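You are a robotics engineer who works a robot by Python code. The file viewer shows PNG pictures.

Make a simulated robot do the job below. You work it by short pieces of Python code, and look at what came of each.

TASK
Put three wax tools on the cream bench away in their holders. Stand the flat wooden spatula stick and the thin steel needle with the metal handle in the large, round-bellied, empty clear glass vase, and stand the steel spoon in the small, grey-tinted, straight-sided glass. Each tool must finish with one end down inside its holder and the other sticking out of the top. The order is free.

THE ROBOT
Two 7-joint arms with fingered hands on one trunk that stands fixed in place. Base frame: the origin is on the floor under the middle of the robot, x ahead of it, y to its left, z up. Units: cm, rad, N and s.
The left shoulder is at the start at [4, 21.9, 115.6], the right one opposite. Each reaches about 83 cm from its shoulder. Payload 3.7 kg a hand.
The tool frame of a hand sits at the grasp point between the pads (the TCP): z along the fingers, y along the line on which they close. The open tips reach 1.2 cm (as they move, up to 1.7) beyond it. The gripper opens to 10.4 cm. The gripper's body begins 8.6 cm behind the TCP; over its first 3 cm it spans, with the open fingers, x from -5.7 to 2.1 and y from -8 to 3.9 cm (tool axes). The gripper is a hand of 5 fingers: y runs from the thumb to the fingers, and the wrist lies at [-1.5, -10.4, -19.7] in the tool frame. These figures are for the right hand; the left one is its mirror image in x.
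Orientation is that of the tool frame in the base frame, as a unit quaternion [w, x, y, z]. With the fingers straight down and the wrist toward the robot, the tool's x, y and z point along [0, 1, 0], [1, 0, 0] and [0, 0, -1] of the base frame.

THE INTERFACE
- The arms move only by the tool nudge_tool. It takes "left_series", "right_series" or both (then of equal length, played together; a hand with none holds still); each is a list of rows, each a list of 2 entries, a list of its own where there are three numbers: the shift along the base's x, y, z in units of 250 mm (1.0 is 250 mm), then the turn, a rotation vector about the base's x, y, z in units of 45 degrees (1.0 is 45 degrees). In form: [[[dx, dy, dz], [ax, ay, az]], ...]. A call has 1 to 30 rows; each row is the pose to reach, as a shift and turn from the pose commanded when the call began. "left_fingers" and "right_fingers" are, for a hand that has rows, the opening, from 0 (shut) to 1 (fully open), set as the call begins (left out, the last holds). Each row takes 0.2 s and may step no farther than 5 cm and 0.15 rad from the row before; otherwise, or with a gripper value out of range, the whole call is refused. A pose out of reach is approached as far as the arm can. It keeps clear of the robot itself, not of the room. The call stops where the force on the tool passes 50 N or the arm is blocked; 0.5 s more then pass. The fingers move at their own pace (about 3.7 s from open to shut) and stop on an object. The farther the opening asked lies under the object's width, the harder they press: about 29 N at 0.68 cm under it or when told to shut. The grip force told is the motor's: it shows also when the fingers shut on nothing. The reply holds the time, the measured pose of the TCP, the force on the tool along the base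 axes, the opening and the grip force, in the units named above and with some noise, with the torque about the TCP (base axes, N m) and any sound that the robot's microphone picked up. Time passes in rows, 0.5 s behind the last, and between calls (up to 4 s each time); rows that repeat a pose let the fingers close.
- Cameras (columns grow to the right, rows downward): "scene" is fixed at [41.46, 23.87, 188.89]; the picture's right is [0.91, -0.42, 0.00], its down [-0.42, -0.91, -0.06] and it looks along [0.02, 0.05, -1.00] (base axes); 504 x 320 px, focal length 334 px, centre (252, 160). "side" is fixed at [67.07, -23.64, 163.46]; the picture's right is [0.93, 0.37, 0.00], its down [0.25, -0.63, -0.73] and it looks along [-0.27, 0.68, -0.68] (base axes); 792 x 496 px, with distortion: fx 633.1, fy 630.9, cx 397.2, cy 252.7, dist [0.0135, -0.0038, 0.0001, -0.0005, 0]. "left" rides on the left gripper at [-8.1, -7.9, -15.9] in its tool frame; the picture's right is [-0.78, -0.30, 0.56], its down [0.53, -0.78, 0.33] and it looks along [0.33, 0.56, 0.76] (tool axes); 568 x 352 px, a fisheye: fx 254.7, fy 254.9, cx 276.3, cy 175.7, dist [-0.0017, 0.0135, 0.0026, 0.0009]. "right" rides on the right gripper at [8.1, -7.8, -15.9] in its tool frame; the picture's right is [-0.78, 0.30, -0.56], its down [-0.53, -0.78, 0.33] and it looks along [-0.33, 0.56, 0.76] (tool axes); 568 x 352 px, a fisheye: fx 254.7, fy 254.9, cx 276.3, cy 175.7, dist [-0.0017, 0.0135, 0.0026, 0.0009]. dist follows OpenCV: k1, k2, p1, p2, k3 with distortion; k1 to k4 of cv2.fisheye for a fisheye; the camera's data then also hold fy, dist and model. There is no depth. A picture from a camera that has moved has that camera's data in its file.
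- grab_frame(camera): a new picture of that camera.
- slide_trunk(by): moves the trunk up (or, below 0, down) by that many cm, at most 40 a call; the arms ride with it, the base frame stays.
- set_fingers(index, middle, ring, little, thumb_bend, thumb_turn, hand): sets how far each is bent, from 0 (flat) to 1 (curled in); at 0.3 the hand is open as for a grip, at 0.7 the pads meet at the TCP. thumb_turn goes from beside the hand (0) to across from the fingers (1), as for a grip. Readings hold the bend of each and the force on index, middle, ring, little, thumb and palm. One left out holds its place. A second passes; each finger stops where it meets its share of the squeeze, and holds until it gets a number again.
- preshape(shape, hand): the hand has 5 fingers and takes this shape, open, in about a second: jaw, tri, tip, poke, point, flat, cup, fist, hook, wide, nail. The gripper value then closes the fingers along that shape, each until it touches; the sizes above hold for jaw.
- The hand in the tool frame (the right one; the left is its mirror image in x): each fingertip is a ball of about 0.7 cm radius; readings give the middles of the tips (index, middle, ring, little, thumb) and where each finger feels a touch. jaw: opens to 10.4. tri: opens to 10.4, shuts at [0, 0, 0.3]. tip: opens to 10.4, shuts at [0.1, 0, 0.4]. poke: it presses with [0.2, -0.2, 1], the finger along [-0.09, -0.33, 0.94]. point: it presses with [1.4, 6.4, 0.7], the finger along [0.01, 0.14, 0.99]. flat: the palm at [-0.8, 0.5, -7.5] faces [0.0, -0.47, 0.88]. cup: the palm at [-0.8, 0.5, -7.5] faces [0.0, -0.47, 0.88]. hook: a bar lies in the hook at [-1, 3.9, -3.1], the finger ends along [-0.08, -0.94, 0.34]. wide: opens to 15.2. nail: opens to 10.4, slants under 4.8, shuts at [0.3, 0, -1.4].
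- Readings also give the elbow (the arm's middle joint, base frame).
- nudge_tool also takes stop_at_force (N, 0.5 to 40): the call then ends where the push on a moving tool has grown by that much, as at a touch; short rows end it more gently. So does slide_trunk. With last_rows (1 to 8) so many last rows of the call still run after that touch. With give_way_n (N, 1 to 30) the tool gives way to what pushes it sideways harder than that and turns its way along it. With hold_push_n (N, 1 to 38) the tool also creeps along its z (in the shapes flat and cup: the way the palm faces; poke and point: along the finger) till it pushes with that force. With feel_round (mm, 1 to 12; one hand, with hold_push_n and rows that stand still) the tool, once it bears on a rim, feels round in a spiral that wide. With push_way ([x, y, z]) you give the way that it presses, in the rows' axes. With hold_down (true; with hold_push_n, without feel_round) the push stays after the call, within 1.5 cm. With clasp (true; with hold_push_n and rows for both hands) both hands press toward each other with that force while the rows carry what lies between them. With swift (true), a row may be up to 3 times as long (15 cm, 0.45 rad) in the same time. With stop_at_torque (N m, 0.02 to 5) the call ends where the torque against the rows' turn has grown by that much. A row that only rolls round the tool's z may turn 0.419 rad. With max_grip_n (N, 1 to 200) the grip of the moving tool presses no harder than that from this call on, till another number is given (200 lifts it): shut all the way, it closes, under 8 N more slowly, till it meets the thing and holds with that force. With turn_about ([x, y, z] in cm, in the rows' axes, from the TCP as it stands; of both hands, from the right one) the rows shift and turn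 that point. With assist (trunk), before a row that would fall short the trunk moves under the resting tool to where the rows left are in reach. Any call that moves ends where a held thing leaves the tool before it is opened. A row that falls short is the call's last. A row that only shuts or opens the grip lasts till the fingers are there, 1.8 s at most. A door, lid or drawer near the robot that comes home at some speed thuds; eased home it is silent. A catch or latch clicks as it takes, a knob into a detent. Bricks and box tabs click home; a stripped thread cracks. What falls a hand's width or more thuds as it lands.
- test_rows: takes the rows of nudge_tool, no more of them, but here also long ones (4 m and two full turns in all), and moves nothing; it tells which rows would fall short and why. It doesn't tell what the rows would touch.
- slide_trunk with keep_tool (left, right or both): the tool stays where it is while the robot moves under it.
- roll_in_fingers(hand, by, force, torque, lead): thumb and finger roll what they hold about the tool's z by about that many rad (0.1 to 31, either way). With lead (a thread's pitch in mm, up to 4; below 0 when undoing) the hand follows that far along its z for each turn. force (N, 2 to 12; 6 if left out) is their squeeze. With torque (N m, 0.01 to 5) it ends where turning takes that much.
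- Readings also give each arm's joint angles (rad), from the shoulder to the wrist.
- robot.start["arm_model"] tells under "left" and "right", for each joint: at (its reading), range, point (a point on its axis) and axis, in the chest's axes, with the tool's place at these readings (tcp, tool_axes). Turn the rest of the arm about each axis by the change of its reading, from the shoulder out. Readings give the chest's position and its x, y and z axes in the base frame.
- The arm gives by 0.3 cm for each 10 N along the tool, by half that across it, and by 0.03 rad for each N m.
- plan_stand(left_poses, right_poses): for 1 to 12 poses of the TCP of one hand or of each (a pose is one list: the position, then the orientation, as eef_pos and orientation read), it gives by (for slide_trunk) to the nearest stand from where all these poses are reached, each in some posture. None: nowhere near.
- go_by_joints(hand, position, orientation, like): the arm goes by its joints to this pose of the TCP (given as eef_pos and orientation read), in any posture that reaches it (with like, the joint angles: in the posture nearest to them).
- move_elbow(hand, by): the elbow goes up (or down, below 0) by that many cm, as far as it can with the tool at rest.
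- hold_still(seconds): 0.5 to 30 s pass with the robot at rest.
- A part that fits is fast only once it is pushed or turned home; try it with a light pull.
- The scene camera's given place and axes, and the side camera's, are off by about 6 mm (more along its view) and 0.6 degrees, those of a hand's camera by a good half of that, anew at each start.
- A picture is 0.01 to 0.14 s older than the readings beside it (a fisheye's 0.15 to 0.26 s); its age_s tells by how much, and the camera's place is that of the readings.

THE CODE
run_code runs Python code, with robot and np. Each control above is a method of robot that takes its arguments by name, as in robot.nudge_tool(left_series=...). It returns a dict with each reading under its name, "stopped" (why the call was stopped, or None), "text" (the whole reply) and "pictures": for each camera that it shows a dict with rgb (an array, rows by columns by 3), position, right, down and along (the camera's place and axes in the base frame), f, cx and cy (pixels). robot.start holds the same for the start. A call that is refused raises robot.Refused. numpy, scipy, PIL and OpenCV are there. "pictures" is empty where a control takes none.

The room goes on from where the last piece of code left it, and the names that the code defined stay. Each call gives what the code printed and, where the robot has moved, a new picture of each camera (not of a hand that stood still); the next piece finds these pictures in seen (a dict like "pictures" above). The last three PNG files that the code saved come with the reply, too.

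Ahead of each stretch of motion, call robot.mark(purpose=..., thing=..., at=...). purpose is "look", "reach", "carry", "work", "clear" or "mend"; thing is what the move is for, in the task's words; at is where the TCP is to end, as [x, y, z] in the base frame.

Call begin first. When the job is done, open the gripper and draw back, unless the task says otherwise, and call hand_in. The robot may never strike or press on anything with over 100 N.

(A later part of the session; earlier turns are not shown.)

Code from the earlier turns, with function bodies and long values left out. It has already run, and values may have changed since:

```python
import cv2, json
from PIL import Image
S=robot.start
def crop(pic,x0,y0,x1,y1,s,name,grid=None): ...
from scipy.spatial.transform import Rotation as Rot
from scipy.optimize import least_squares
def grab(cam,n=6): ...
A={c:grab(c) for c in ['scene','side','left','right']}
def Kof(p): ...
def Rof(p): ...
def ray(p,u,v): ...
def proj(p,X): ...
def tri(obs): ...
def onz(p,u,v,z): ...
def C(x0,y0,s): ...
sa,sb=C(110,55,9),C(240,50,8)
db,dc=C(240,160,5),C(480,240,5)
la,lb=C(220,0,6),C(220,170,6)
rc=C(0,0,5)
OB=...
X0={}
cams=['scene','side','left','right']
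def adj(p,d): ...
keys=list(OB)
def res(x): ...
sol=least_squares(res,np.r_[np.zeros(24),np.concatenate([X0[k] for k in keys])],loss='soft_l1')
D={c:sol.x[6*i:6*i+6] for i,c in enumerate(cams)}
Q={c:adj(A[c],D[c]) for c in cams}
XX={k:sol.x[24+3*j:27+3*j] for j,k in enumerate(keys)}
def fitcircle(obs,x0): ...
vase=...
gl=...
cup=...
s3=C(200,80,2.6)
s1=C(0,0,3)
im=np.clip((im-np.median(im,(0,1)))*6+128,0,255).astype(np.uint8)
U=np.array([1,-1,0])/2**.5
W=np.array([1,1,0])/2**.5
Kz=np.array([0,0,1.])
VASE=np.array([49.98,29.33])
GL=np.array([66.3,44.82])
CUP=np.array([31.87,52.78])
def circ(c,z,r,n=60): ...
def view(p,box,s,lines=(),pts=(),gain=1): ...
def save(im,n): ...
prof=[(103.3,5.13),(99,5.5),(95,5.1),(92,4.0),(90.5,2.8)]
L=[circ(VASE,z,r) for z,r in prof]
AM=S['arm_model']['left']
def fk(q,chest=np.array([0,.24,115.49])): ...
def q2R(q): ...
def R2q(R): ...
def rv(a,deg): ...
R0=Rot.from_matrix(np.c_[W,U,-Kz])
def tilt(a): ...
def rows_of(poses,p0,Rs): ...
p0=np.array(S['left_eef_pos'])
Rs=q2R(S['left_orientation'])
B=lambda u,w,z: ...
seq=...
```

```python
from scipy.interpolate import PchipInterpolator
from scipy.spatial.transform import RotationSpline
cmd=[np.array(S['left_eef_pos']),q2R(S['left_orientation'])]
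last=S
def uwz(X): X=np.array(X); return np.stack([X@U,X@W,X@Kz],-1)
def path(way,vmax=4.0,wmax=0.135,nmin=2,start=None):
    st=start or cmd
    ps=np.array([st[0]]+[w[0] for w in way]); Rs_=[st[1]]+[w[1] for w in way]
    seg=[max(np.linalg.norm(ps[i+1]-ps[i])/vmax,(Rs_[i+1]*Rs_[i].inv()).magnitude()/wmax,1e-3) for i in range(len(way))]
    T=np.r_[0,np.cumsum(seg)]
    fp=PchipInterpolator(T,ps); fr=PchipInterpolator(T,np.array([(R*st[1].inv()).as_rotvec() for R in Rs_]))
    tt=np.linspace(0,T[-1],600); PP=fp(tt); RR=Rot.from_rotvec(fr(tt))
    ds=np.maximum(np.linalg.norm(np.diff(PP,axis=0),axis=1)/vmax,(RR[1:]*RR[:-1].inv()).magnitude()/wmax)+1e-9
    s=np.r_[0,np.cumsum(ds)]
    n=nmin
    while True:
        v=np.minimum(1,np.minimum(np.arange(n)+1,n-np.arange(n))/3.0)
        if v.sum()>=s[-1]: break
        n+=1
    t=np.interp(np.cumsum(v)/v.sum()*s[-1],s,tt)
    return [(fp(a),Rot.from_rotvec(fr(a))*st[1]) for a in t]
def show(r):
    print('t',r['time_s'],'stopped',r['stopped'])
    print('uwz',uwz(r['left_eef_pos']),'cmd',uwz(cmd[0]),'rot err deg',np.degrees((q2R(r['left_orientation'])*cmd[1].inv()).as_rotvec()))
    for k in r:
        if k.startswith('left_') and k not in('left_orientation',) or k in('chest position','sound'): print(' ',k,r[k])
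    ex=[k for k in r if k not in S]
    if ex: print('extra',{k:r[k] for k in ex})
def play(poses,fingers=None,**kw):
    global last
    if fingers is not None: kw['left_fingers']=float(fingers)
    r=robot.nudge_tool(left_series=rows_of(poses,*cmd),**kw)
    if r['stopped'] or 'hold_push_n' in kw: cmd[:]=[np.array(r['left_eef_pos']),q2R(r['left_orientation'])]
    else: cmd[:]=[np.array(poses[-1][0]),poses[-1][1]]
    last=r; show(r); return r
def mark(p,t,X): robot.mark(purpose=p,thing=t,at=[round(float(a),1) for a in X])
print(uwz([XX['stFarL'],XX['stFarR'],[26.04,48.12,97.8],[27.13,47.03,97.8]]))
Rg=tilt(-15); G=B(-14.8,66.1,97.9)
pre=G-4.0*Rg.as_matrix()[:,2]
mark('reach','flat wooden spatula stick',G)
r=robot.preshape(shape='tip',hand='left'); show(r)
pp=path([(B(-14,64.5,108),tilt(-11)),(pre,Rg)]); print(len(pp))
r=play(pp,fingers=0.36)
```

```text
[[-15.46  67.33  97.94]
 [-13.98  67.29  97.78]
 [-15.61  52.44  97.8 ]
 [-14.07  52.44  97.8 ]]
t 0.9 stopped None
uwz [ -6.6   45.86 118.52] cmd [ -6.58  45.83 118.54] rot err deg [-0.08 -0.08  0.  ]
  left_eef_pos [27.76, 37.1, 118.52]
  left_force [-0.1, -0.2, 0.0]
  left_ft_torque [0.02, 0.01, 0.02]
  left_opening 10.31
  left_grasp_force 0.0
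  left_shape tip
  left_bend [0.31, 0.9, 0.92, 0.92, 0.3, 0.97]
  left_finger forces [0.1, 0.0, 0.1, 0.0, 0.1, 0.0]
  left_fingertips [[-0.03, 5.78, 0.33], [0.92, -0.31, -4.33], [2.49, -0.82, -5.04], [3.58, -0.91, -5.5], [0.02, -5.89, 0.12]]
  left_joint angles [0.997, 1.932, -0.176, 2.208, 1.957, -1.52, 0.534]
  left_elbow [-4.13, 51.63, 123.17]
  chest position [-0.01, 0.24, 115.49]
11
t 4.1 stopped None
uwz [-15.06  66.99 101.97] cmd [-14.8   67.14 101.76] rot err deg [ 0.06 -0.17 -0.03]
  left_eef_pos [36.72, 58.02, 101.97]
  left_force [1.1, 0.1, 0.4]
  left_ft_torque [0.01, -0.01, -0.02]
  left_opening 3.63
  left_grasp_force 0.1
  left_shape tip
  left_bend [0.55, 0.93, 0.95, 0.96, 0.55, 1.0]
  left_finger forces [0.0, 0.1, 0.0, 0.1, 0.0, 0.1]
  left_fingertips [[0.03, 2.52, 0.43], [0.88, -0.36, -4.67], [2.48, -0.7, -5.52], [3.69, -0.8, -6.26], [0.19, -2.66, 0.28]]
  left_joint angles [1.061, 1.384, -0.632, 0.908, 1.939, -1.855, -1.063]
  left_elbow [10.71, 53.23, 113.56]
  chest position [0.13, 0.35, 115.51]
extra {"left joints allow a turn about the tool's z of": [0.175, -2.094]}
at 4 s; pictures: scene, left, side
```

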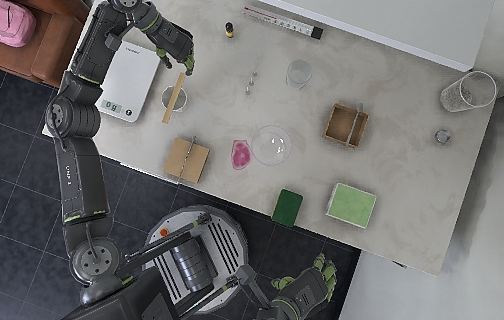

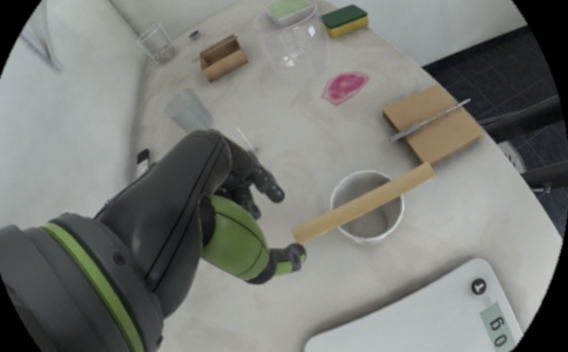

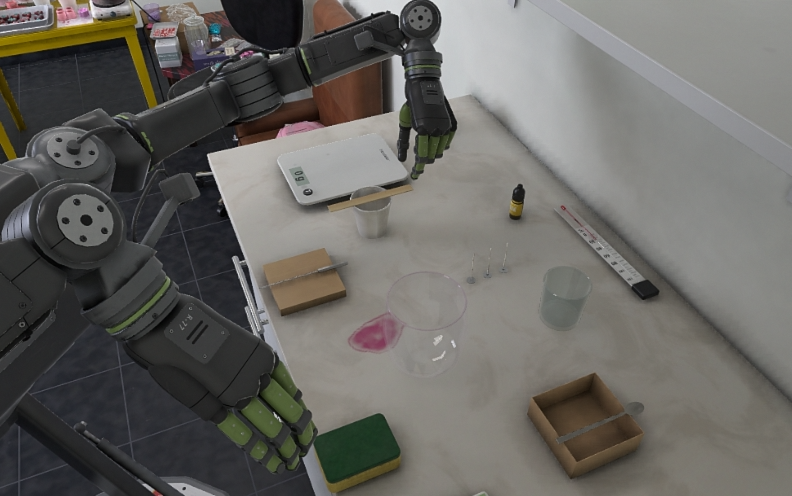

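```python
def look(cs=('scene','side','left'),n=4):
    global rd
    out={}; rs=[]
    for c in cs:
        ims=[];ps=[]
        for i in range(n):
            r=robot.grab_frame(camera=c); p=r['pictures'][c]; ims.append(p['rgb'].astype(float)); ps.append(p); rs.append(r)
        p=dict(p); p['rgb']=np.mean(ims,0).astype(np.uint8)
        for k in('position','right','down','along'): p[k]=np.mean([a[k] for a in ps],0)
        out[c]=p
    rd=rs
    return out
A1=look()
print([k for k in rd[0]])
print([r.get('left_eef_pos') for r in rd[:4]],[r.get('time_s') for r in rd])
def tips(r):
    return np.array(r['left_eef_pos'])+q2R(r['left_orientation']).apply(np.array(r['left_fingertips']))
rr=rd[-1] if 'left_eef_pos' in rd[-1] else last
T=tips(rr); print(uwz(T))
Q1={c:adj(A1[c],D[c]) for c in A1}
st=[XX['stFarL'],XX['stFarR'],[26.04,48.12,97.8],[27.13,47.03,97.8],XX['fFR'],XX['fBR'],XX['fFL'],XX['fBL'],XX['nEnd'],XX['btn']]
save(view(Q1['left'],(230,60,510,300),5,[circ(CUP,97.67,3.45)],list(T[[0,4]])+st),'a.png')
save(view(Q1['side'],(320,110,470,240),9,[],list(T[[0,4]])+st),'b.png')
save(view(Q1['scene'],(140,30,230,195),8,[],list(T[[0,4]])+st),'c.png')
```

```text
['stopped', 'text', 'taken', 'pictures']
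[None, None, None, None] [None, None, None, None, None, None, None, None, None, None, None, None]
[[-12.54  66.91 101.55]
 [-15.43  69.04 106.26]
 [-15.77  70.8  106.67]
 [-15.87  72.16 107.08]
 [-17.72  67.1  101.65]]
at 4 s; pictures: a.png, b.png, c.png
```

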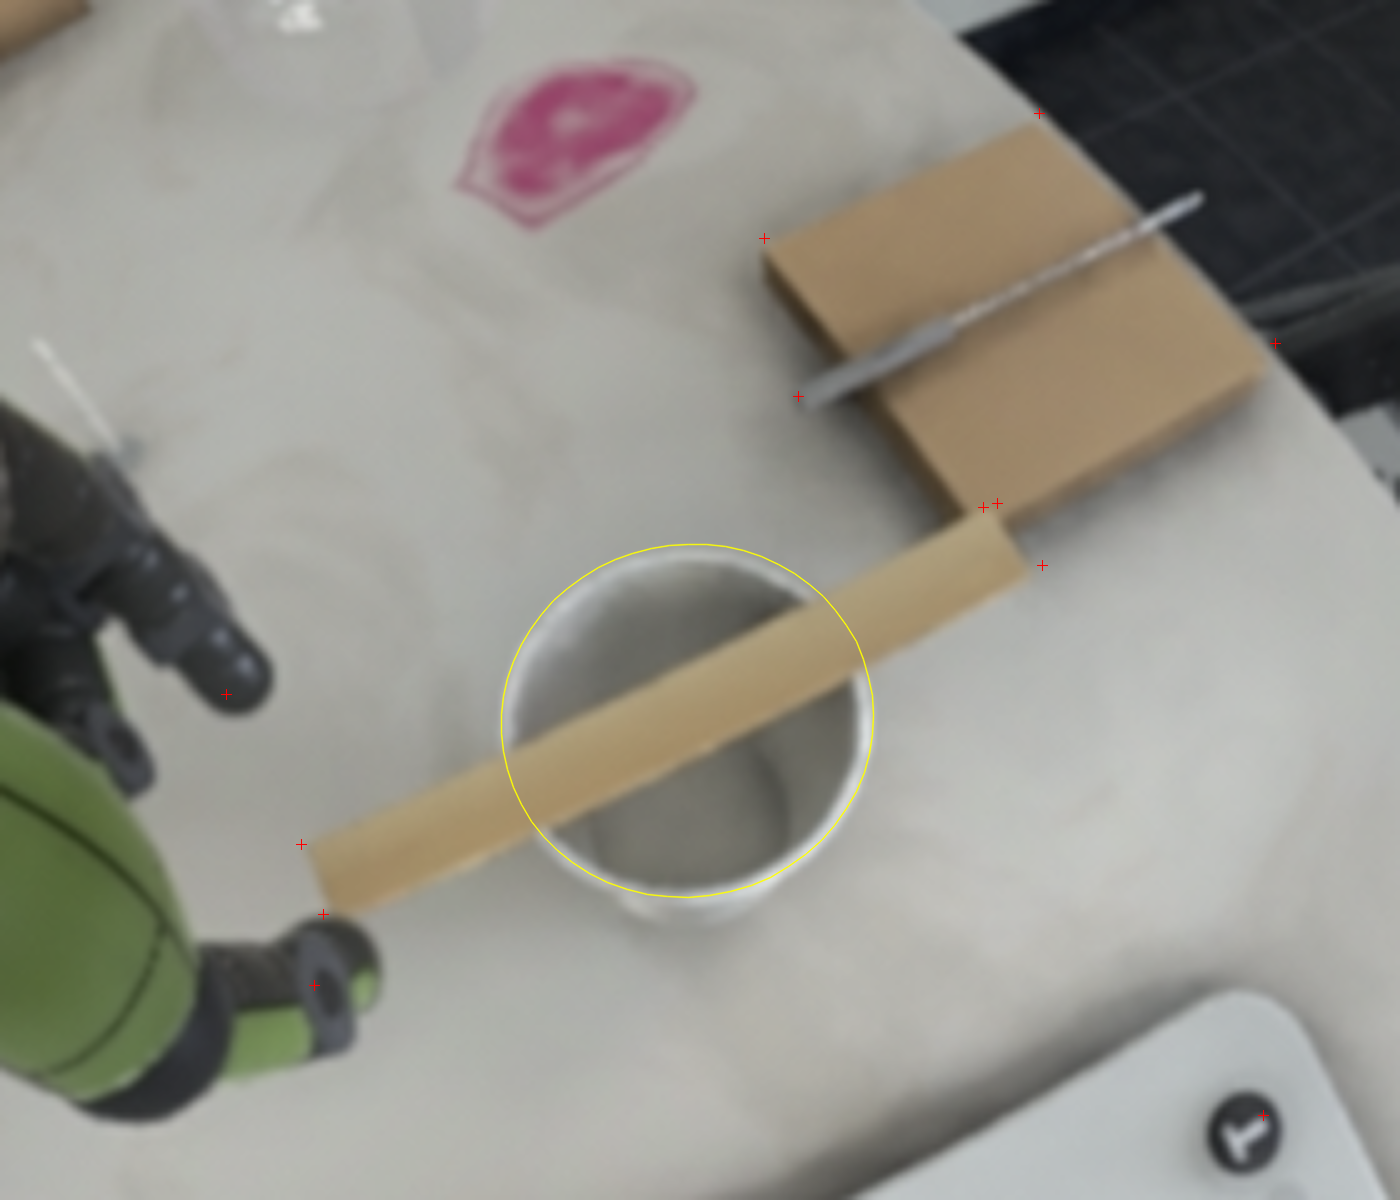

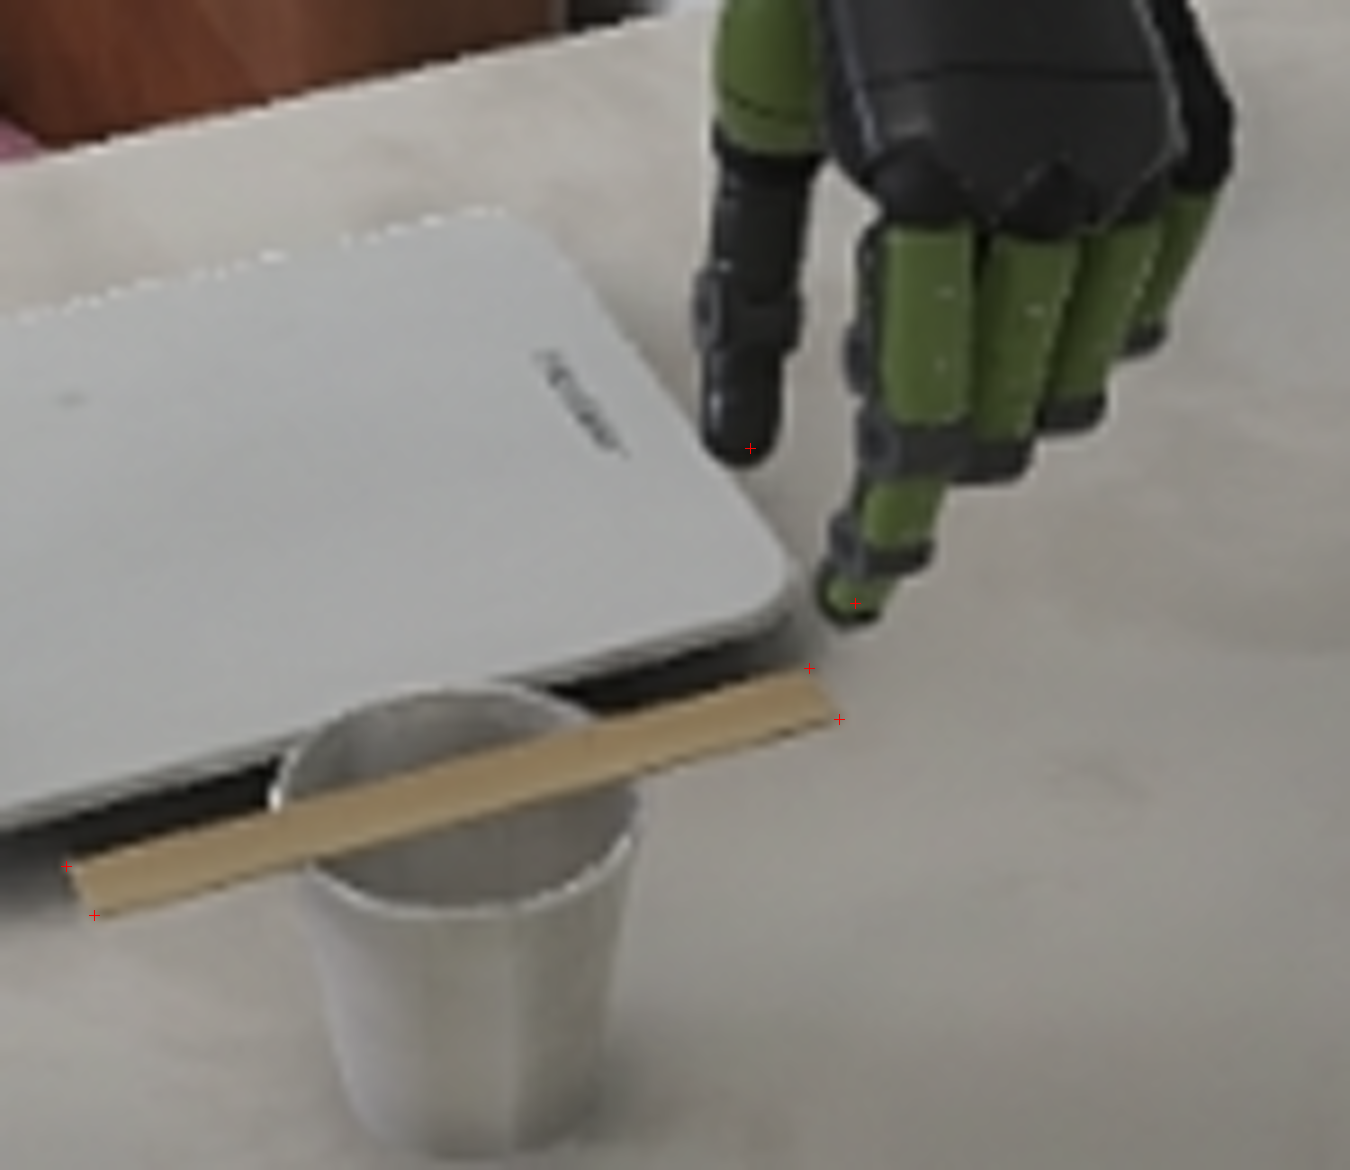

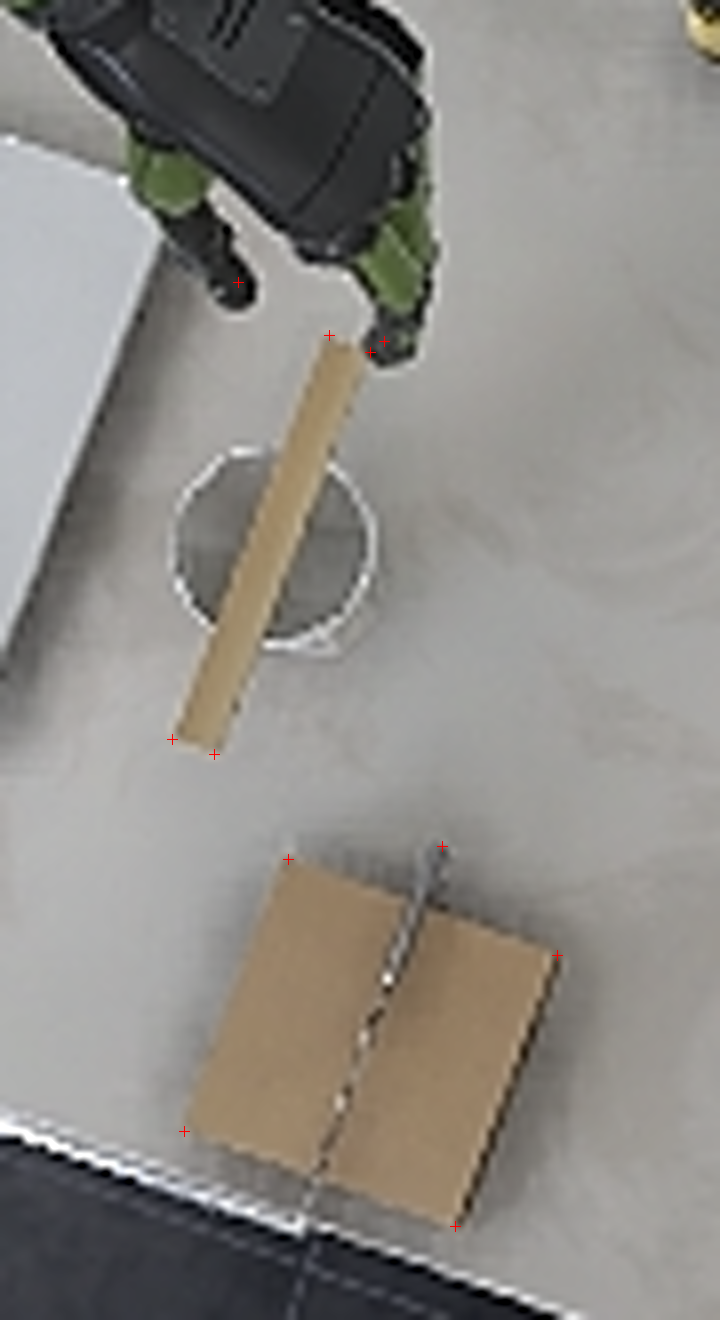

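```python
V={'scene':('scene',A['scene']),'side':('side',A['side']),'left':('left',A['left']),'right':('right',A['right']),'l1':('left',A1['left'])}
l1=C(230,60,5); d1=C(320,110,9); c1=C(140,30,8)
def add(k,**o): OB.setdefault(k,{}).update(o)
add('fFR',l1=l1(1034,122),scene=c1(455,1226)); add('fBR',l1=l1(765,253)); add('fFL',l1=l1(1268,360)); add('fBL',scene=c1(290,858))
add('nEnd',l1=l1(804,401)); add('btn',l1=l1(1244,1133)); add('st1',l1=l1(533,226)); add('st2',l1=l1(458,184)); add('st3',l1=l1(573,118))
add('stFarR',l1=l1(306,848),side=d1(841,717)); add('stFarL',side=d1(811,667))
add('stNearR',l1=l1(990,508),side=d1(97,915),scene=c1(219,755)); add('stNearL',l1=l1(1031,571),side=d1(68,866),scene=c1(176,738))
add('nTip',l1=l1(1201,197),side=db(95,642)); add('nJ',l1=l1(950,327),side=db(391,553),left=lb(835,478))
FIX=[]
T0=tips(S)
FIX+=[('l1',T[0],l1(234,677),1.5),('l1',T[4],l1(338,958),2),('side',T[0],d1(850,593),1),('side',T[4],d1(742,432),1),('scene',T[0],c1(386,344),.7),('scene',T[4],c1(234,288),.7),('left',T0[0],la(303,968),1.5),('left',T0[4],lb(555,740),2)]
def bundle(verbose=True):
    global D,XX,QV
    keys=list(OB); vs=list(V); hv=[v for v in vs if V[v][0] in('left','right')]
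    n0=24+6*len(hv)
    def cams_(x):
        o={}
        for v in vs:
            c,p=V[v]; d=x[6*cams.index(c):][:6].copy()
            if v in hv: d=d+x[24+6*hv.index(v):][:6]
            o[v]=adj(p,d)
        return o
    idx={v:[j for j,k in enumerate(keys) if v in OB[k]] for v in vs}
    uv={v:np.array([OB[keys[j]][v] for j in idx[v]]) for v in vs}
    def res(x):
        r=[]
        for i in range(4):
            d=x[6*i:6*i+6];k=1 if i<2 else .55
            r+=[d[:3]/(np.array([.4,.4,.7])*k),d[3:]/(.007*k)]
        for i in range(len(hv)):
            d=x[24+6*i:][:6]; r+=[d[:3]/.06,d[3:]/.0015]
        Qv=cams_(x); X=x[n0:].reshape(-1,3)
        for v in vs: r.append(((proj(Qv[v],X[idx[v]])-uv[v])/.5).ravel())
        for v,Xf,a,s in FIX: r.append((proj(Qv[v],Xf)[0]-a)/s)
        return np.concatenate(r)
    Xi=[XX[k] if k in XX else tri([(V[v][1],*a) for v,a in OB[k].items()])[0] for k in keys]
    s=least_squares(res,np.r_[np.concatenate([D[c] for c in cams]),np.zeros(6*len(hv)),np.concatenate(Xi)],loss='soft_l1',x_scale='jac')
    D={c:s.x[6*i:6*i+6] for i,c in enumerate(cams)}; XX={k:s.x[n0+3*j:][:3] for j,k in enumerate(keys)}; QV=cams_(s.x)
    if verbose:
        for c in cams: print(c,D[c][:3],np.degrees(D[c][3:]))
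        for i,v in enumerate(hv): print(v,s.x[24+6*i:][:3],np.degrees(s.x[27+6*i:][:3]))
        for k in keys: print(k,uwz(XX[k]),{v:np.round(proj(QV[v],XX[k])[0]-a,1).tolist() for v,a in OB[k].items()})
        for v,Xf,a,s_ in FIX: print(v,proj(QV[v],Xf)[0]-a)
bundle()
print(A1['left']['position'],seen['left']['position'],last['pictures']['left']['position'],rd[0]['text'])
```

```text
scene [0.2  0.02 0.44] [ 0.13 -0.22 -0.56]
side [-0.06  0.03 -0.14] [ 0.12 -0.2  -0.42]
left [-0.46  0.19 -0.26] [-0.12  0.13  0.09]
right [-0.02  0.22  0.11] [ 0.03 -0.04  0.42]
left [-0.   -0.02  0.02] [-0.09  0.01 -0.01]
right [-0.    0.01  0.  ] [ 0.   -0.01  0.03]
l1 [-0.02  0.03 -0.03] [0.05 0.01 0.02]
fFR [-1.75 39.86 91.69] {'scene': [0.1, -0.1], 'side': [-0.2, 0.2], 'left': [-0.8, -0.3], 'l1': [0.5, -0.0]}
fBR [-1.76 50.33 91.57] {'scene': [0.0, -0.0], 'side': [0.1, 0.2], 'left': [-0.1, 0.7], 'l1': [-0.1, -0.3]}
fFL [-12.17  39.81  91.71] {'scene': [-0.3, -0.3], 'side': [-0.4, 0.4], 'left': [-0.7, -0.4], 'l1': [0.2, -0.0]}
fBL [-12.03  50.31  91.87] {'side': [0.1, 0.0], 'left': [0.0, -0.1], 'scene': [-0.2, -0.0]}
w1 [ 3.12 70.02 90.21] {'scene': [0.3, 0.0], 'side': [-0.0, -0.1], 'left': [0.2, 0.3], 'right': [0.1, -0.1]}
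w2 [ 3.03 73.11 90.11] {'scene': [0.0, -0.2], 'side': [-0.1, -0.1], 'left': [0.1, 0.1], 'right': [0.1, 0.0]}
w3 [ 2.98 76.1  90.03] {'scene': [-0.2, -0.2], 'side': [-0.2, 0.1], 'right': [0.2, -0.1]}
btn [-27.34  52.45  92.13] {'scene': [0.1, 0.0], 'side': [0.7, 0.1], 'left': [-0.0, 0.2], 'l1': [0.3, -0.0]}
stFarL [-15.65  67.56  97.44] {'scene': [0.1, -0.2], 'side': [-0.1, 0.0]}
stFarR [-14.13  67.53  97.32] {'scene': [0.0, 0.0], 'side': [0.0, -0.0], 'l1': [-0.0, 0.0]}
nEnd [-6.93 52.5  92.04] {'scene': [0.3, -0.1], 'side': [-0.5, -0.4], 'left': [0.7, 0.2], 'l1': [-0.9, 0.1]}
st1 [ 4.04 55.23 90.21] {'scene': [0.1, 0.4], 'side': [0.3, -0.5], 'left': [0.3, -0.6], 'right': [-0.0, 0.1], 'l1': [0.2, 0.4]}
st2 [ 7.31 56.48 90.17] {'scene': [-0.2, 0.3], 'side': [0.1, -0.4], 'left': [0.4, -0.3], 'right': [0.0, 0.2], 'l1': [-0.2, 0.2]}
st3 [ 7.87 51.79 90.24] {'scene': [0.2, 0.4], 'side': [0.4, -0.4], 'left': [0.5, 0.4], 'right': [-0.0, 0.2], 'l1': [-0.2, -0.1]}
oBL [28.23 74.81 94.04] {'scene': [-0.2, 0.4], 'side': [0.0, 0.3], 'left': [-0.4, -0.2], 'right': [-0.3, -0.2]}
oBR [38.02 74.84 94.01] {'scene': [-0.2, 0.2], 'side': [0.1, -0.0], 'left': [0.0, -0.2], 'right': [-0.1, 0.1]}
oFR [37.97 64.98 94.06] {'scene': [0.0, -0.4], 'side': [0.1, -0.2], 'left': [0.3, 0.0], 'right': [0.2, 0.3]}
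oFL [28.2  65.02 94.05] {'scene': [0.2, -0.3], 'side': [-0.2, 0.1], 'left': [-0.2, -0.2], 'right': [-0.1, 0.2]}
spEnd [34.84 64.36 94.17] {'scene': [-0.3, -0.7], 'side': [-0.1, 0.2], 'left': [0.2, -0.1], 'right': [0.1, -0.3]}
spTip [34.96 77.28 94.14] {'scene': [0.2, 0.0], 'side': [-0.1, 0.1], 'left': [-0.2, -0.2], 'right': [-0.3, 0.0]}
gBL [36.44 53.41 93.04] {'scene': [0.1, 0.3], 'left': [-0.5, -0.0], 'right': [-0.1, 0.2]}
gBR [47.71 53.48 92.86] {'scene': [-0.1, -0.3], 'left': [-0.0, -0.1], 'right': [0.2, 0.1]}
gFR [47.63 44.36 92.76] {'scene': [-0.1, 0.1], 'left': [0.1, 0.3], 'right': [0.1, -0.2]}
gFL [36.41 44.31 93.01] {'scene': [0.1, 0.3], 'left': [0.0, 0.1], 'right': [-0.1, -0.2]}
stNearR [-14.14  52.59  97.36] {'l1': [-0.0, -0.0], 'side': [0.0, 0.0], 'scene': [-0.1, 0.0]}
stNearL [-15.69  52.63  97.35] {'l1': [0.2, -0.0], 'side': [0.4, 0.0], 'scene': [0.0, 0.1]}
nTip [-6.99 37.85 92.16] {'l1': [-0.5, 0.1], 'side': [-0.4, -0.1]}
nJ [-7.   47.56 92.08] {'l1': [0.3, -0.1], 'side': [-0.0, 0.4], 'left': [-0.8, -0.1]}
l1 [0.05 0.11]
l1 [-2.78  1.6 ]
side [-0.03 -0.41]
side [0.31 0.25]
scene [-0.31  0.16]
scene [ 0.47 -0.17]
left [1.66 0.38]
left [-1.16 -0.02]
Traceback (most recent call last):
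  File "code9", line 46, in <module>
    print(A1['left']['position'],seen['left']['position'],last['pictures']['left']['position'],rd[0]['text'])
                                                          ~~~~~~~~~~~~~~~~^^^^^^^^
KeyError: 'left'
at 4 s; pictures: none, as the robot has not moved
```

```python
def camtool(p,r):
    Rt=q2R(r['left_orientation']); return Rt.inv().apply(np.array(p['position'])-r['left_eef_pos']),Rt.inv().as_matrix()@Rof(p).T
ct,cR=camtool(S['pictures']['left'],S); print(ct,cR)
def tcp_of(p):
    Rt=Rot.from_matrix(Rof(p).T@np.linalg.inv(cR)); return np.array(p['position'])-Rt.apply(ct),Rt
for p in (A['left'],A1['left'],seen.get('left',A1['left'])):
    t,R=tcp_of(p); print(uwz(t),np.degrees((R*cmd[1].inv()).as_rotvec()))
print(rd[0]['text']); print(last['text'])
```

```text
[ -8.16  -7.89 -15.77] [[-0.78  0.54  0.33]
 [-0.3  -0.78  0.56]
 [ 0.56  0.33  0.76]]
[ -6.58  45.83 118.54] [14.18 -5.76 44.89]
[-14.99  66.91 101.92] [ 0.14 -0.18 -0.09]
[-14.99  66.91 101.92] [ 0.14 -0.18 -0.09]
taken
time_s: 4.1
left_eef_pos: [36.72, 58.02, 101.97]
left_orientation: [0.05, 0.916, 0.379, -0.119]
left_force: [1.1, 0.1, 0.4]
left_ft_torque: [0.01, -0.01, -0.02]
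left_opening: 3.63
left_grasp_force: 0.1
left_shape: tip
left_bend: [0.55, 0.93, 0.95, 0.96, 0.55, 1.0]
left_finger forces: [0.0, 0.1, 0.0, 0.1, 0.0, 0.1]
left_fingertips: [[0.03, 2.52, 0.43], [0.88, -0.36, -4.67], [2.48, -0.7, -5.52], [3.69, -0.8, -6.26], [0.19, -2.66, 0.28]]
left_joint angles: [1.061, 1.384, -0.632, 0.908, 1.939, -1.855, -1.063]
left_elbow: [10.71, 53.23, 113.56]
right_eef_pos: [42.73, 1.09, 113.5]
right_orientation: [-0.001, 0.707, 0.707, -0.001]
right_force: [-0.2, -0.5, -0.6]
right_ft_torque: [0.01, 0.03, 0.03]
right_opening: 10.39
right_grasp_force: 0.1
right_shape: jaw
right_bend: [0.3, 0.3, 0.3, 0.3, 0.3, 0.97]
right_finger forces: [0.0, 0.0, 0.0, 0.1, 0.0, 0.0]
right_fingertips: [[0.59, 5.76, 0.26], [-1.08, 5.89, 0.4], [-2.86, 5.88, -0.02], [-4.31, 5.74, -1.85], [0.04, -5.96, 0.21]]
right_joint angles: [2.143, 0.319, -1.576, 1.874, -1.646, 1.564, -1.585]
right_elbow: [30.08, -29.93, 132.29]
left joints allow a turn about the tool's z of: [0.175, -2.094]
trunk travel left (down, up): [-39.3, 7.9]
chest position: [0.13, 0.35, 115.51]
chest axes: [[1.0, 0.0, -0.0015], [0.0, 1.0, -0.0025], [0.0015, 0.0025, 1.0]]
at 4 s; pictures: none, as the robot has not moved
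```

```python
G=B(-14.7,66.48,97.42)
mark('reach','flat wooden spatula stick',G)
r=play(path([(G,Rg)],vmax=1.5),fingers=0.26)
A2=look(); Q2={c:adj(A2[c],D[c]) for c in A2}; T=tips(r); print(uwz(T[[0,4]]),uwz(tcp_of(A2['left'])[0]))
st=[XX[k] for k in('stFarL','stFarR','stNearL','stNearR','fFR','fBR','fFL','nEnd','nTip','btn')]
save(view(Q2['left'],(220,50,500,290),5,[],list(T[[0,4]])+st),'a.png')
save(view(Q2['side'],(320,130,450,240),10,[],list(T[[0,4]])+st),'b.png')
```

```text
t 5.6 stopped None
uwz [-14.73  66.35  97.68] cmd [-14.7   66.48  97.42] rot err deg [ 0.06 -0.17 -0.03]
  left_eef_pos [36.5, 57.33, 97.68]
  left_force [-0.1, -0.1, 0.2]
  left_ft_torque [0.0, 0.02, -0.01]
  left_opening 2.59
  left_grasp_force 0.0
  left_shape tip
  left_bend [0.59, 0.93, 0.95, 0.96, 0.6, 1.0]
  left_finger forces [0.0, 0.0, 0.0, 0.0, 0.0, 0.0]
  left_fingertips [[-0.02, 2.0, 0.42], [0.88, -0.36, -4.67], [2.48, -0.7, -5.52], [3.68, -0.76, -6.23], [0.03, -2.23, 0.29]]
  left_joint angles [0.853, 1.447, -0.658, 0.993, 2.086, -1.691, -1.117]
  left_elbow [9.2, 53.3, 113.43]
  chest position [0.12, 0.35, 115.51]
extra {"left joints allow a turn about the tool's z of": [0.349, -3.84]}
[[-12.73  66.22  97.28]
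 [-16.96  66.3   97.39]] [-14.61  66.4   97.55]
at 6 s; pictures: scene, left, side, a.png, b.png
```

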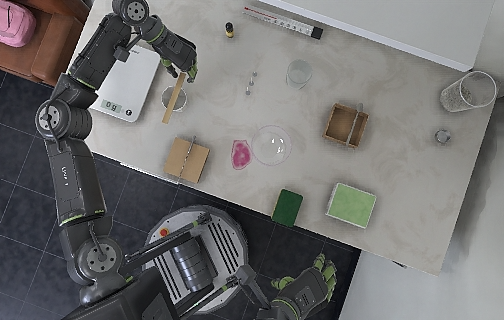

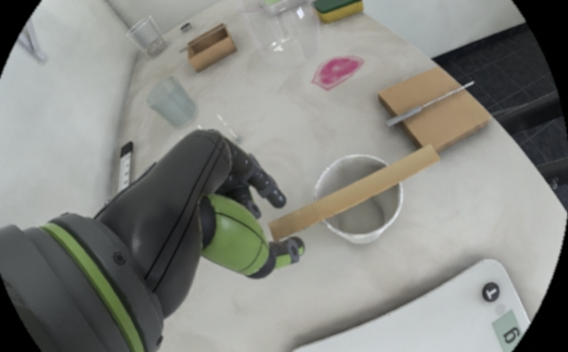

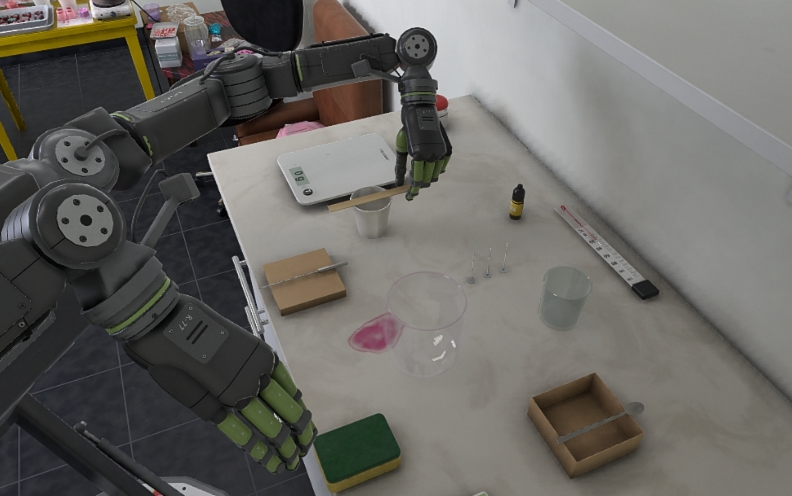

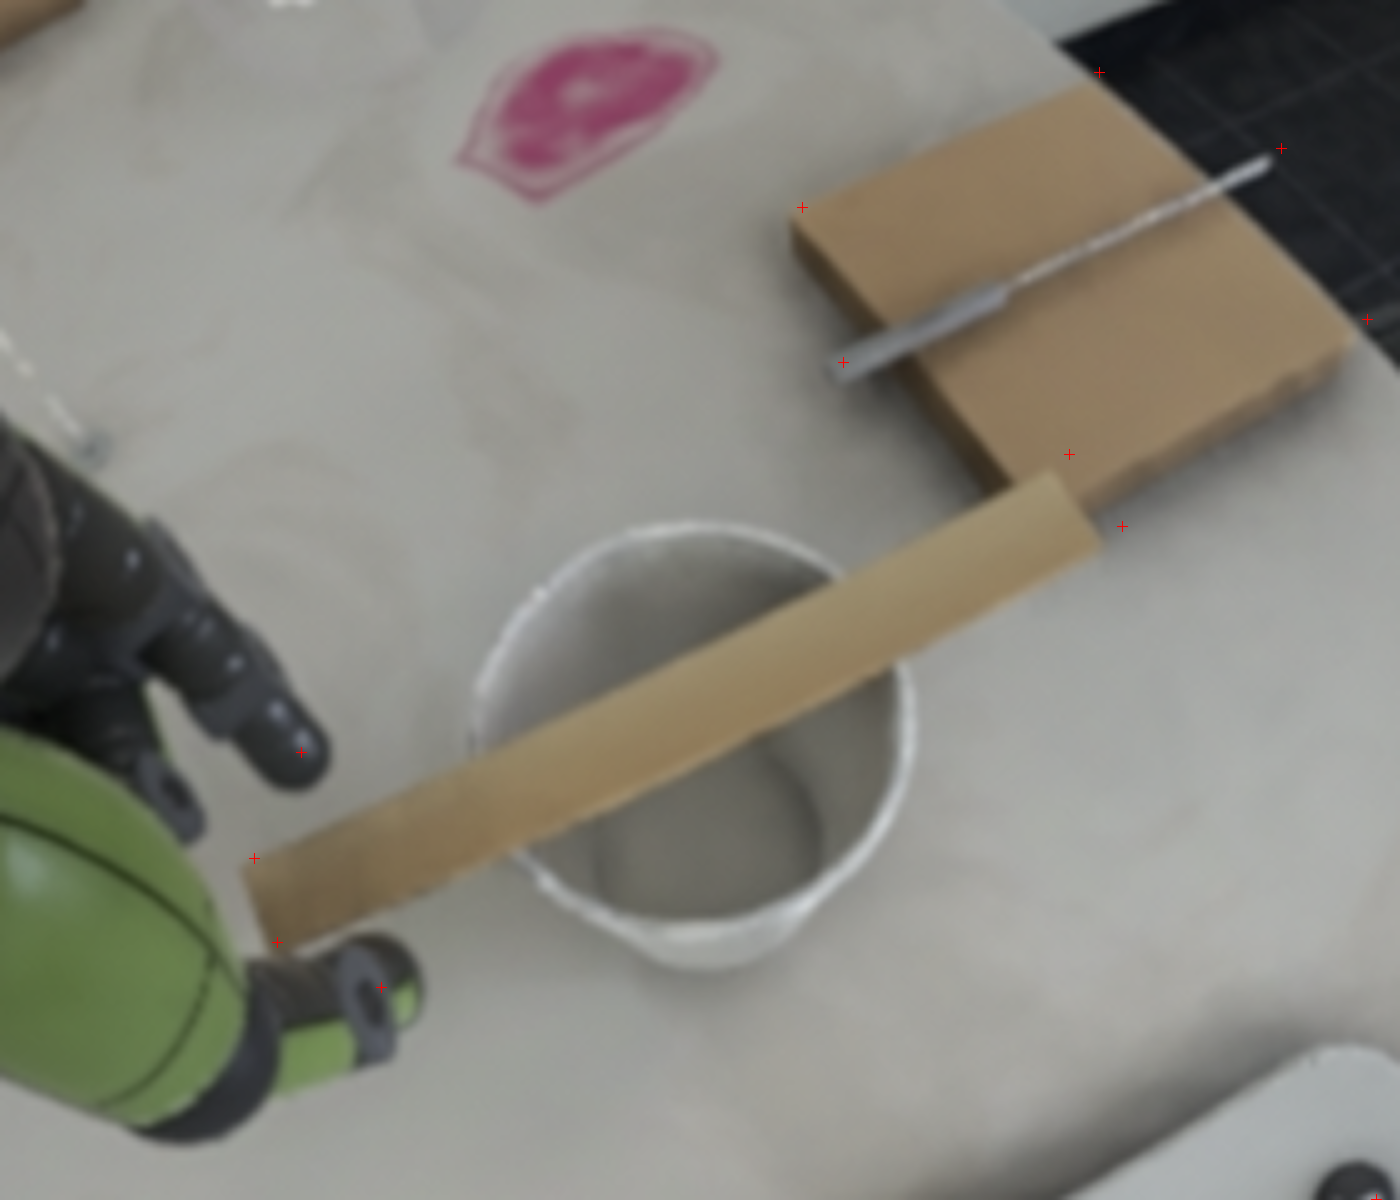

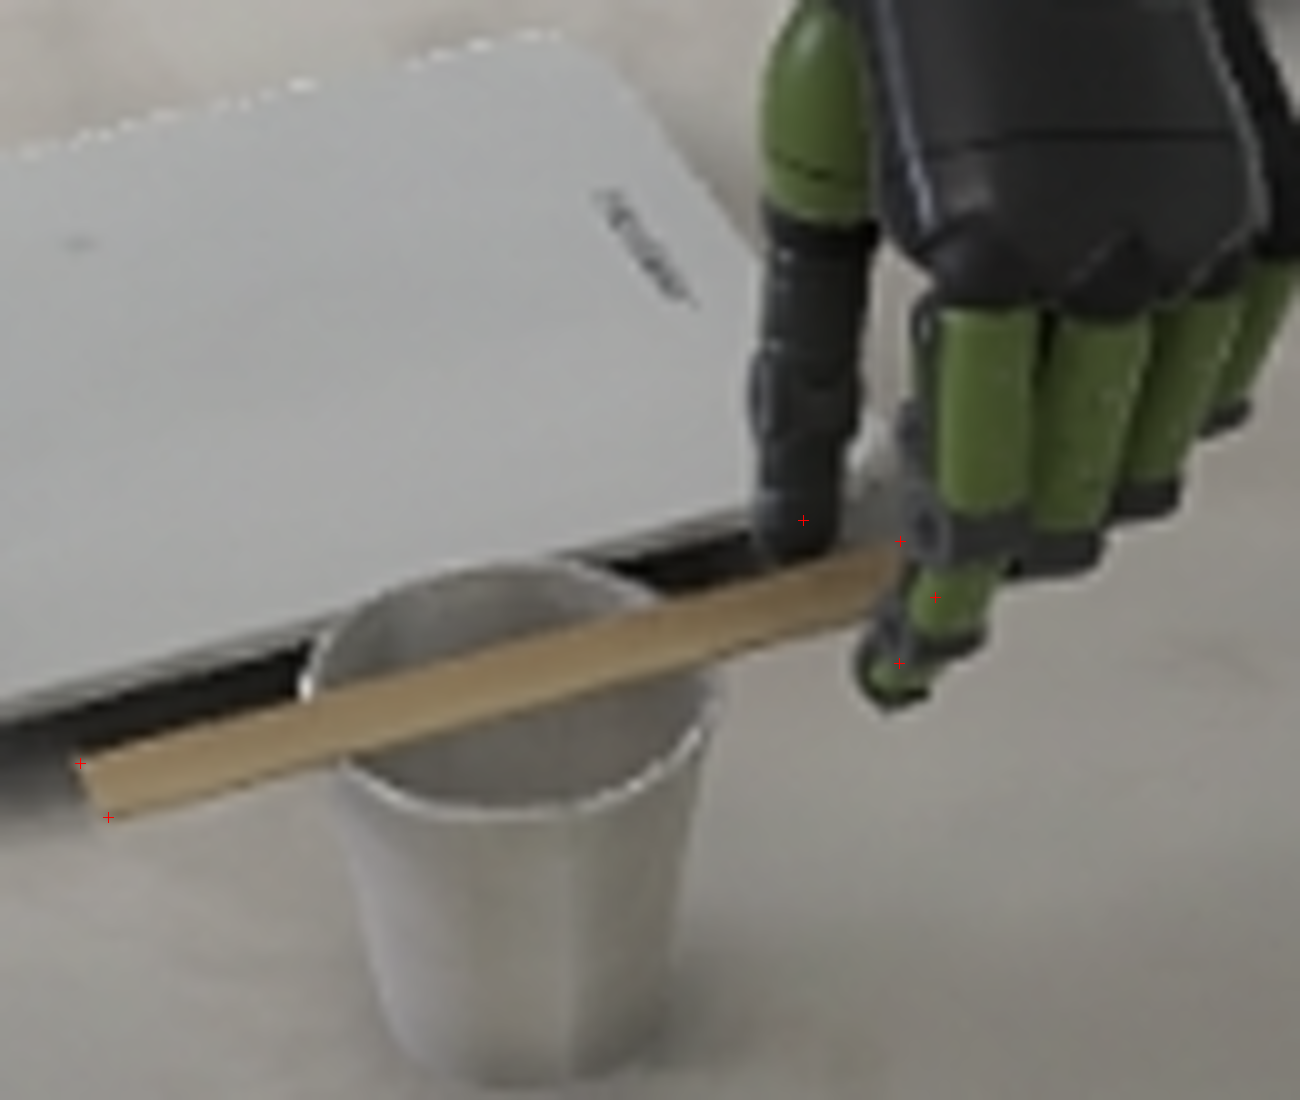

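```python
G=B(-14.78,66.5,97.3)
r=play([(G,Rg)]*7,fingers=0.0,max_grip_n=6)
A3=look(); Q3={c:adj(A3[c],D[c]) for c in A3}; T=tips(r); print(uwz(T[[0,4]]),uwz(tcp_of(A3['left'])[0]))
save(np.hstack([view(Q3['left'],(240,120,460,290),4),view(Q3['side'],(320,155,440,240),8)]),'a.png')
```

```text
t 7.4 stopped None
uwz [-14.8   66.31  97.4 ] cmd [-14.78  66.5   97.3 ] rot err deg [ 0.06 -0.17 -0.03]
  left_eef_pos [36.42, 57.35, 97.4]
  left_force [-0.9, 0.3, 0.6]
  left_mean force [-0.01, 0.15, 0.12]
  left_ft_torque [-0.01, 0.0, 0.0]
  left_opening 1.26
  left_grasp_force 6.0
  left_shape tip
  left_bend [0.64, 0.99, 1.0, 1.0, 0.65, 1.0]
  left_finger forces [5.4, 0.1, 0.0, 0.0, 5.3, 0.0]
  left_fingertips [[0.04, 1.31, 0.36], [0.81, -0.31, -5.64], [2.53, -0.72, -6.46], [3.59, -0.73, -6.89], [0.02, -1.44, 0.27]]
  left_touch [[0.05, 0.9, 0.37], None, None, None, [-0.03, -0.75, 0.26]]
  left_joint angles [0.853, 1.442, -0.658, 0.984, 2.082, -1.693, -1.124]
  left_elbow [8.7, 52.97, 113.07]
  chest position [0.12, 0.35, 115.51]
extra {'left_mean force': [-0.01, 0.15, 0.12], 'left_touch': [[0.05, 0.9, 0.37], None, None, None, [-0.03, -0.75, 0.26]], 'right_mean force': [0.12, 0.06, 0.04], "left joints allow a turn about the tool's z of": [0.349, -3.84]}
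[[-13.49  66.25  97.04]
 [-16.24  66.26  97.13]] [-14.76  66.35  97.47]
at 7 s; pictures: scene, left, side, a.png
```

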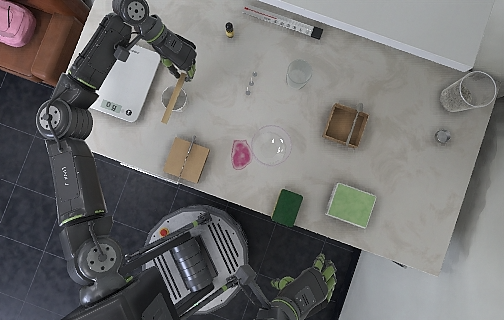

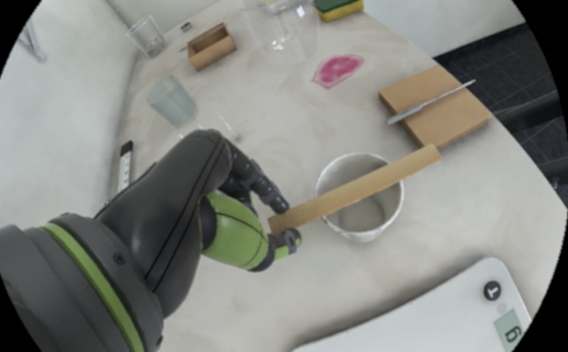

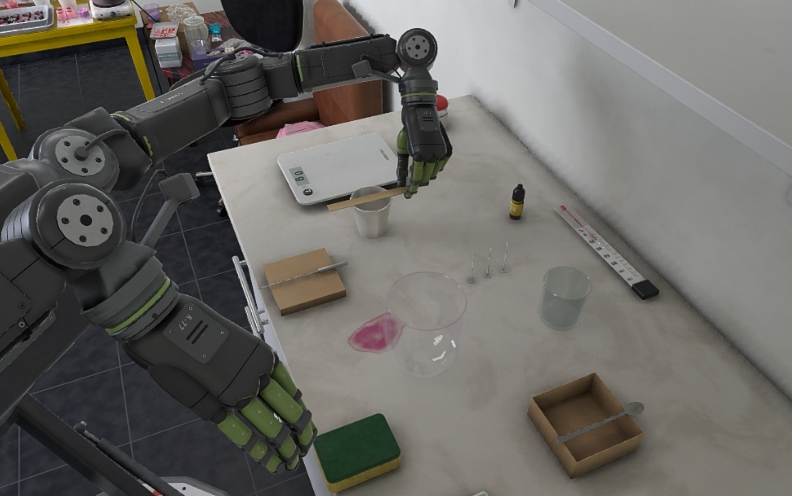

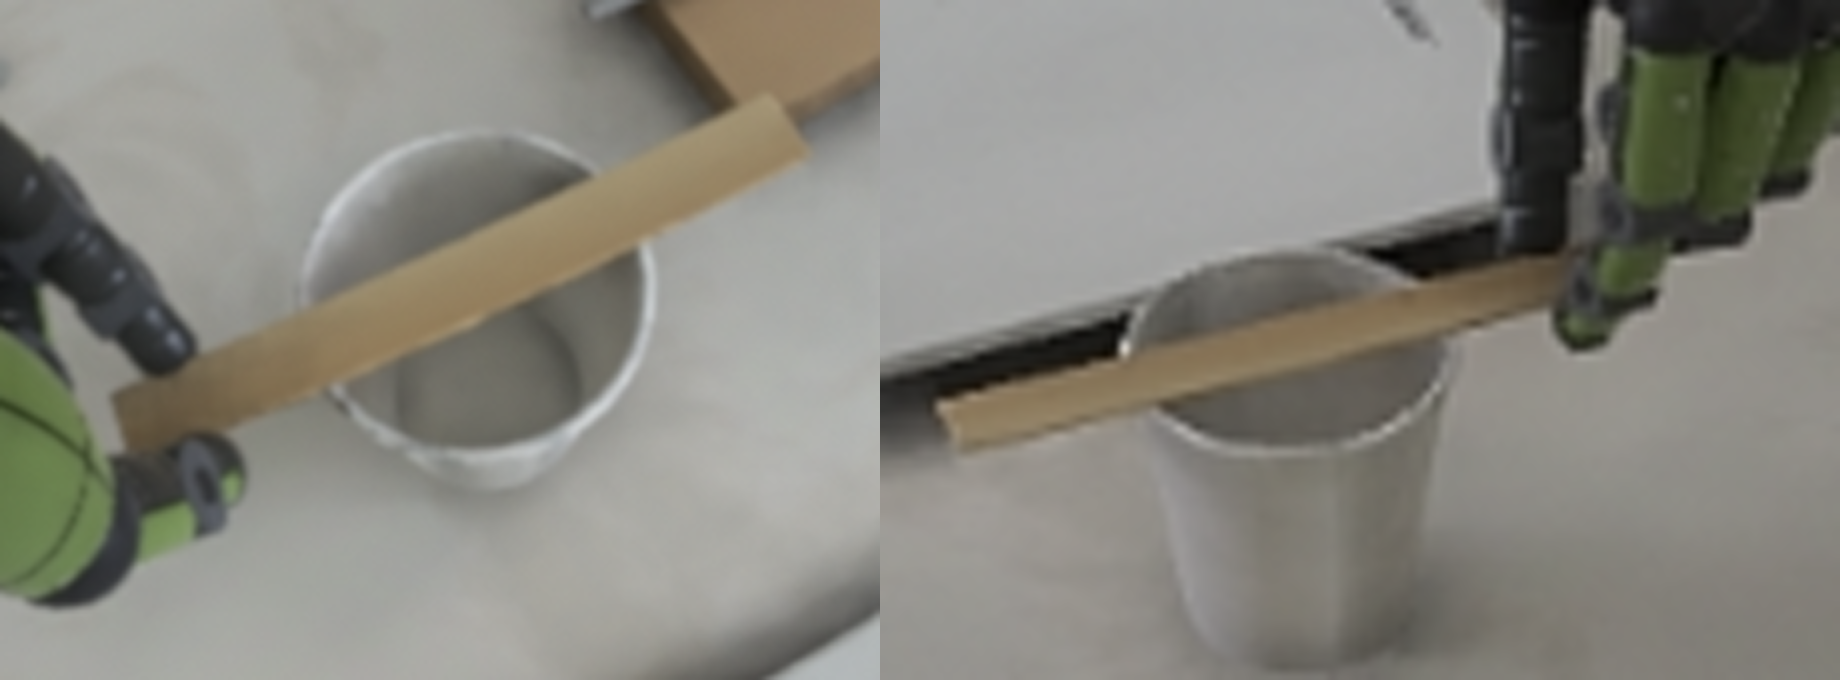

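```python
def refit():
    global VASE,GL,CUP,vs_,gl_,cu_
    m={id(Q[c]):c for c in Q}
    f=lambda obs,x0:fitcircle([(QV[m[id(p)]],uv) for p,uv in obs],x0)[0]
    vs_,gl_,cu_=f(vase,[50,29,103,5]),f(gl,[66,45,98,3.4]),f(cup,[32,53,97,3.4])
    VASE,GL,CUP=vs_[:2],gl_[:2],cu_[:2]
    for a in (vs_,gl_,cu_): print(a,uwz(a[:3]))
refit()
tcp=B(-14.78,66.33,97.44)
endT=Rg.inv().apply((XX['stNearL']+XX['stNearR'])/2-Kz*.1-tcp); print(endT)
def place_pose(c,yaw,a,rad,zb,endT):
    R=rv(Kz,yaw)*tilt(a); e=rv(Kz,yaw).apply(W)
    return np.r_[c,zb]+rad*e-R.apply(endT),R
above=place_pose(VASE,28,63,0.8,105.3,endT)
way=[(G+Kz*4,Rg),(B(-7,66,114),rv(Kz,8)*tilt(10)),(B(5,63.5,120),rv(Kz,20)*tilt(42)),above]
pp=path(way)
for p,R in pp: print(uwz(p),uwz(p+R.apply(endT)),uwz(p+R.apply(ct)))
print(robot.test_rows(left_series=rows_of(pp+[place_pose(VASE,28,63,1.5,90.4,endT)],*cmd))['text'])
```

```text
[ 50.06  29.35 103.03   5.15] [ 14.64  56.15 103.03]
[66.48 44.88 97.51  3.38] [15.27 78.74 97.51]
[31.86 53.06 97.13  3.48] [-14.99  60.05  97.13]
[-13.2   -0.13   3.73]
[-14.78  66.5   98.57] [-14.91  52.78  98.39] [-22.67  62.7  115.91]
[-14.78  66.5  101.12] [-14.91  52.78 100.93] [-22.67  62.7  118.46]
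[-14.    66.47 104.83] [-13.94  52.78 104.02] [-21.8   61.78 121.99]
[-12.18  66.4  108.18] [-11.68  52.87 105.93] [-19.72  59.67 124.77]
[-10.01  66.27 111.  ] [ -9.02  53.15 107.11] [-17.13  57.28 126.68]
[ -7.77  66.09 113.32] [ -6.32  53.59 107.86] [-14.31  54.98 127.85]
[ -5.36  65.79 115.32] [ -3.52  54.11 108.37] [-11.13  52.76 128.51]
[ -2.81  65.44 117.12] [ -0.65  54.75 108.79] [ -7.66  50.69 128.79]
[ -0.17  64.97 118.61] [  2.2   55.44 109.03] [ -4.01  48.75 128.59]
[  2.48  64.34 119.63] [  4.94  56.09 108.94] [ -0.29  46.91 127.76]
[  5.11  63.46 120.  ] [  7.48  56.6  108.36] [  3.43  45.11 126.17]
[  7.75  62.29 119.92] [  9.86  56.89 107.48] [  7.15  43.32 124.04]
[ 10.44  60.89 119.56] [ 12.14  56.97 106.52] [ 10.86  41.57 121.58]
[ 12.24  59.83 119.08] [ 13.57  56.92 105.74] [ 13.3   40.45 119.68]
[ 13.13  59.27 118.76] [ 14.27  56.85 105.3 ] [ 14.5   39.9  118.64]
every row is in reach
left fingertips at the last pose, as now bent (base frame): [[52.7, 33.2, 103.8], [49.7, 28.9, 107.2], [49.3, 29.1, 109.1], [49.4, 29.1, 110.3], [50.1, 33.9, 103.8]]
at 7 s; pictures: scene, side
```

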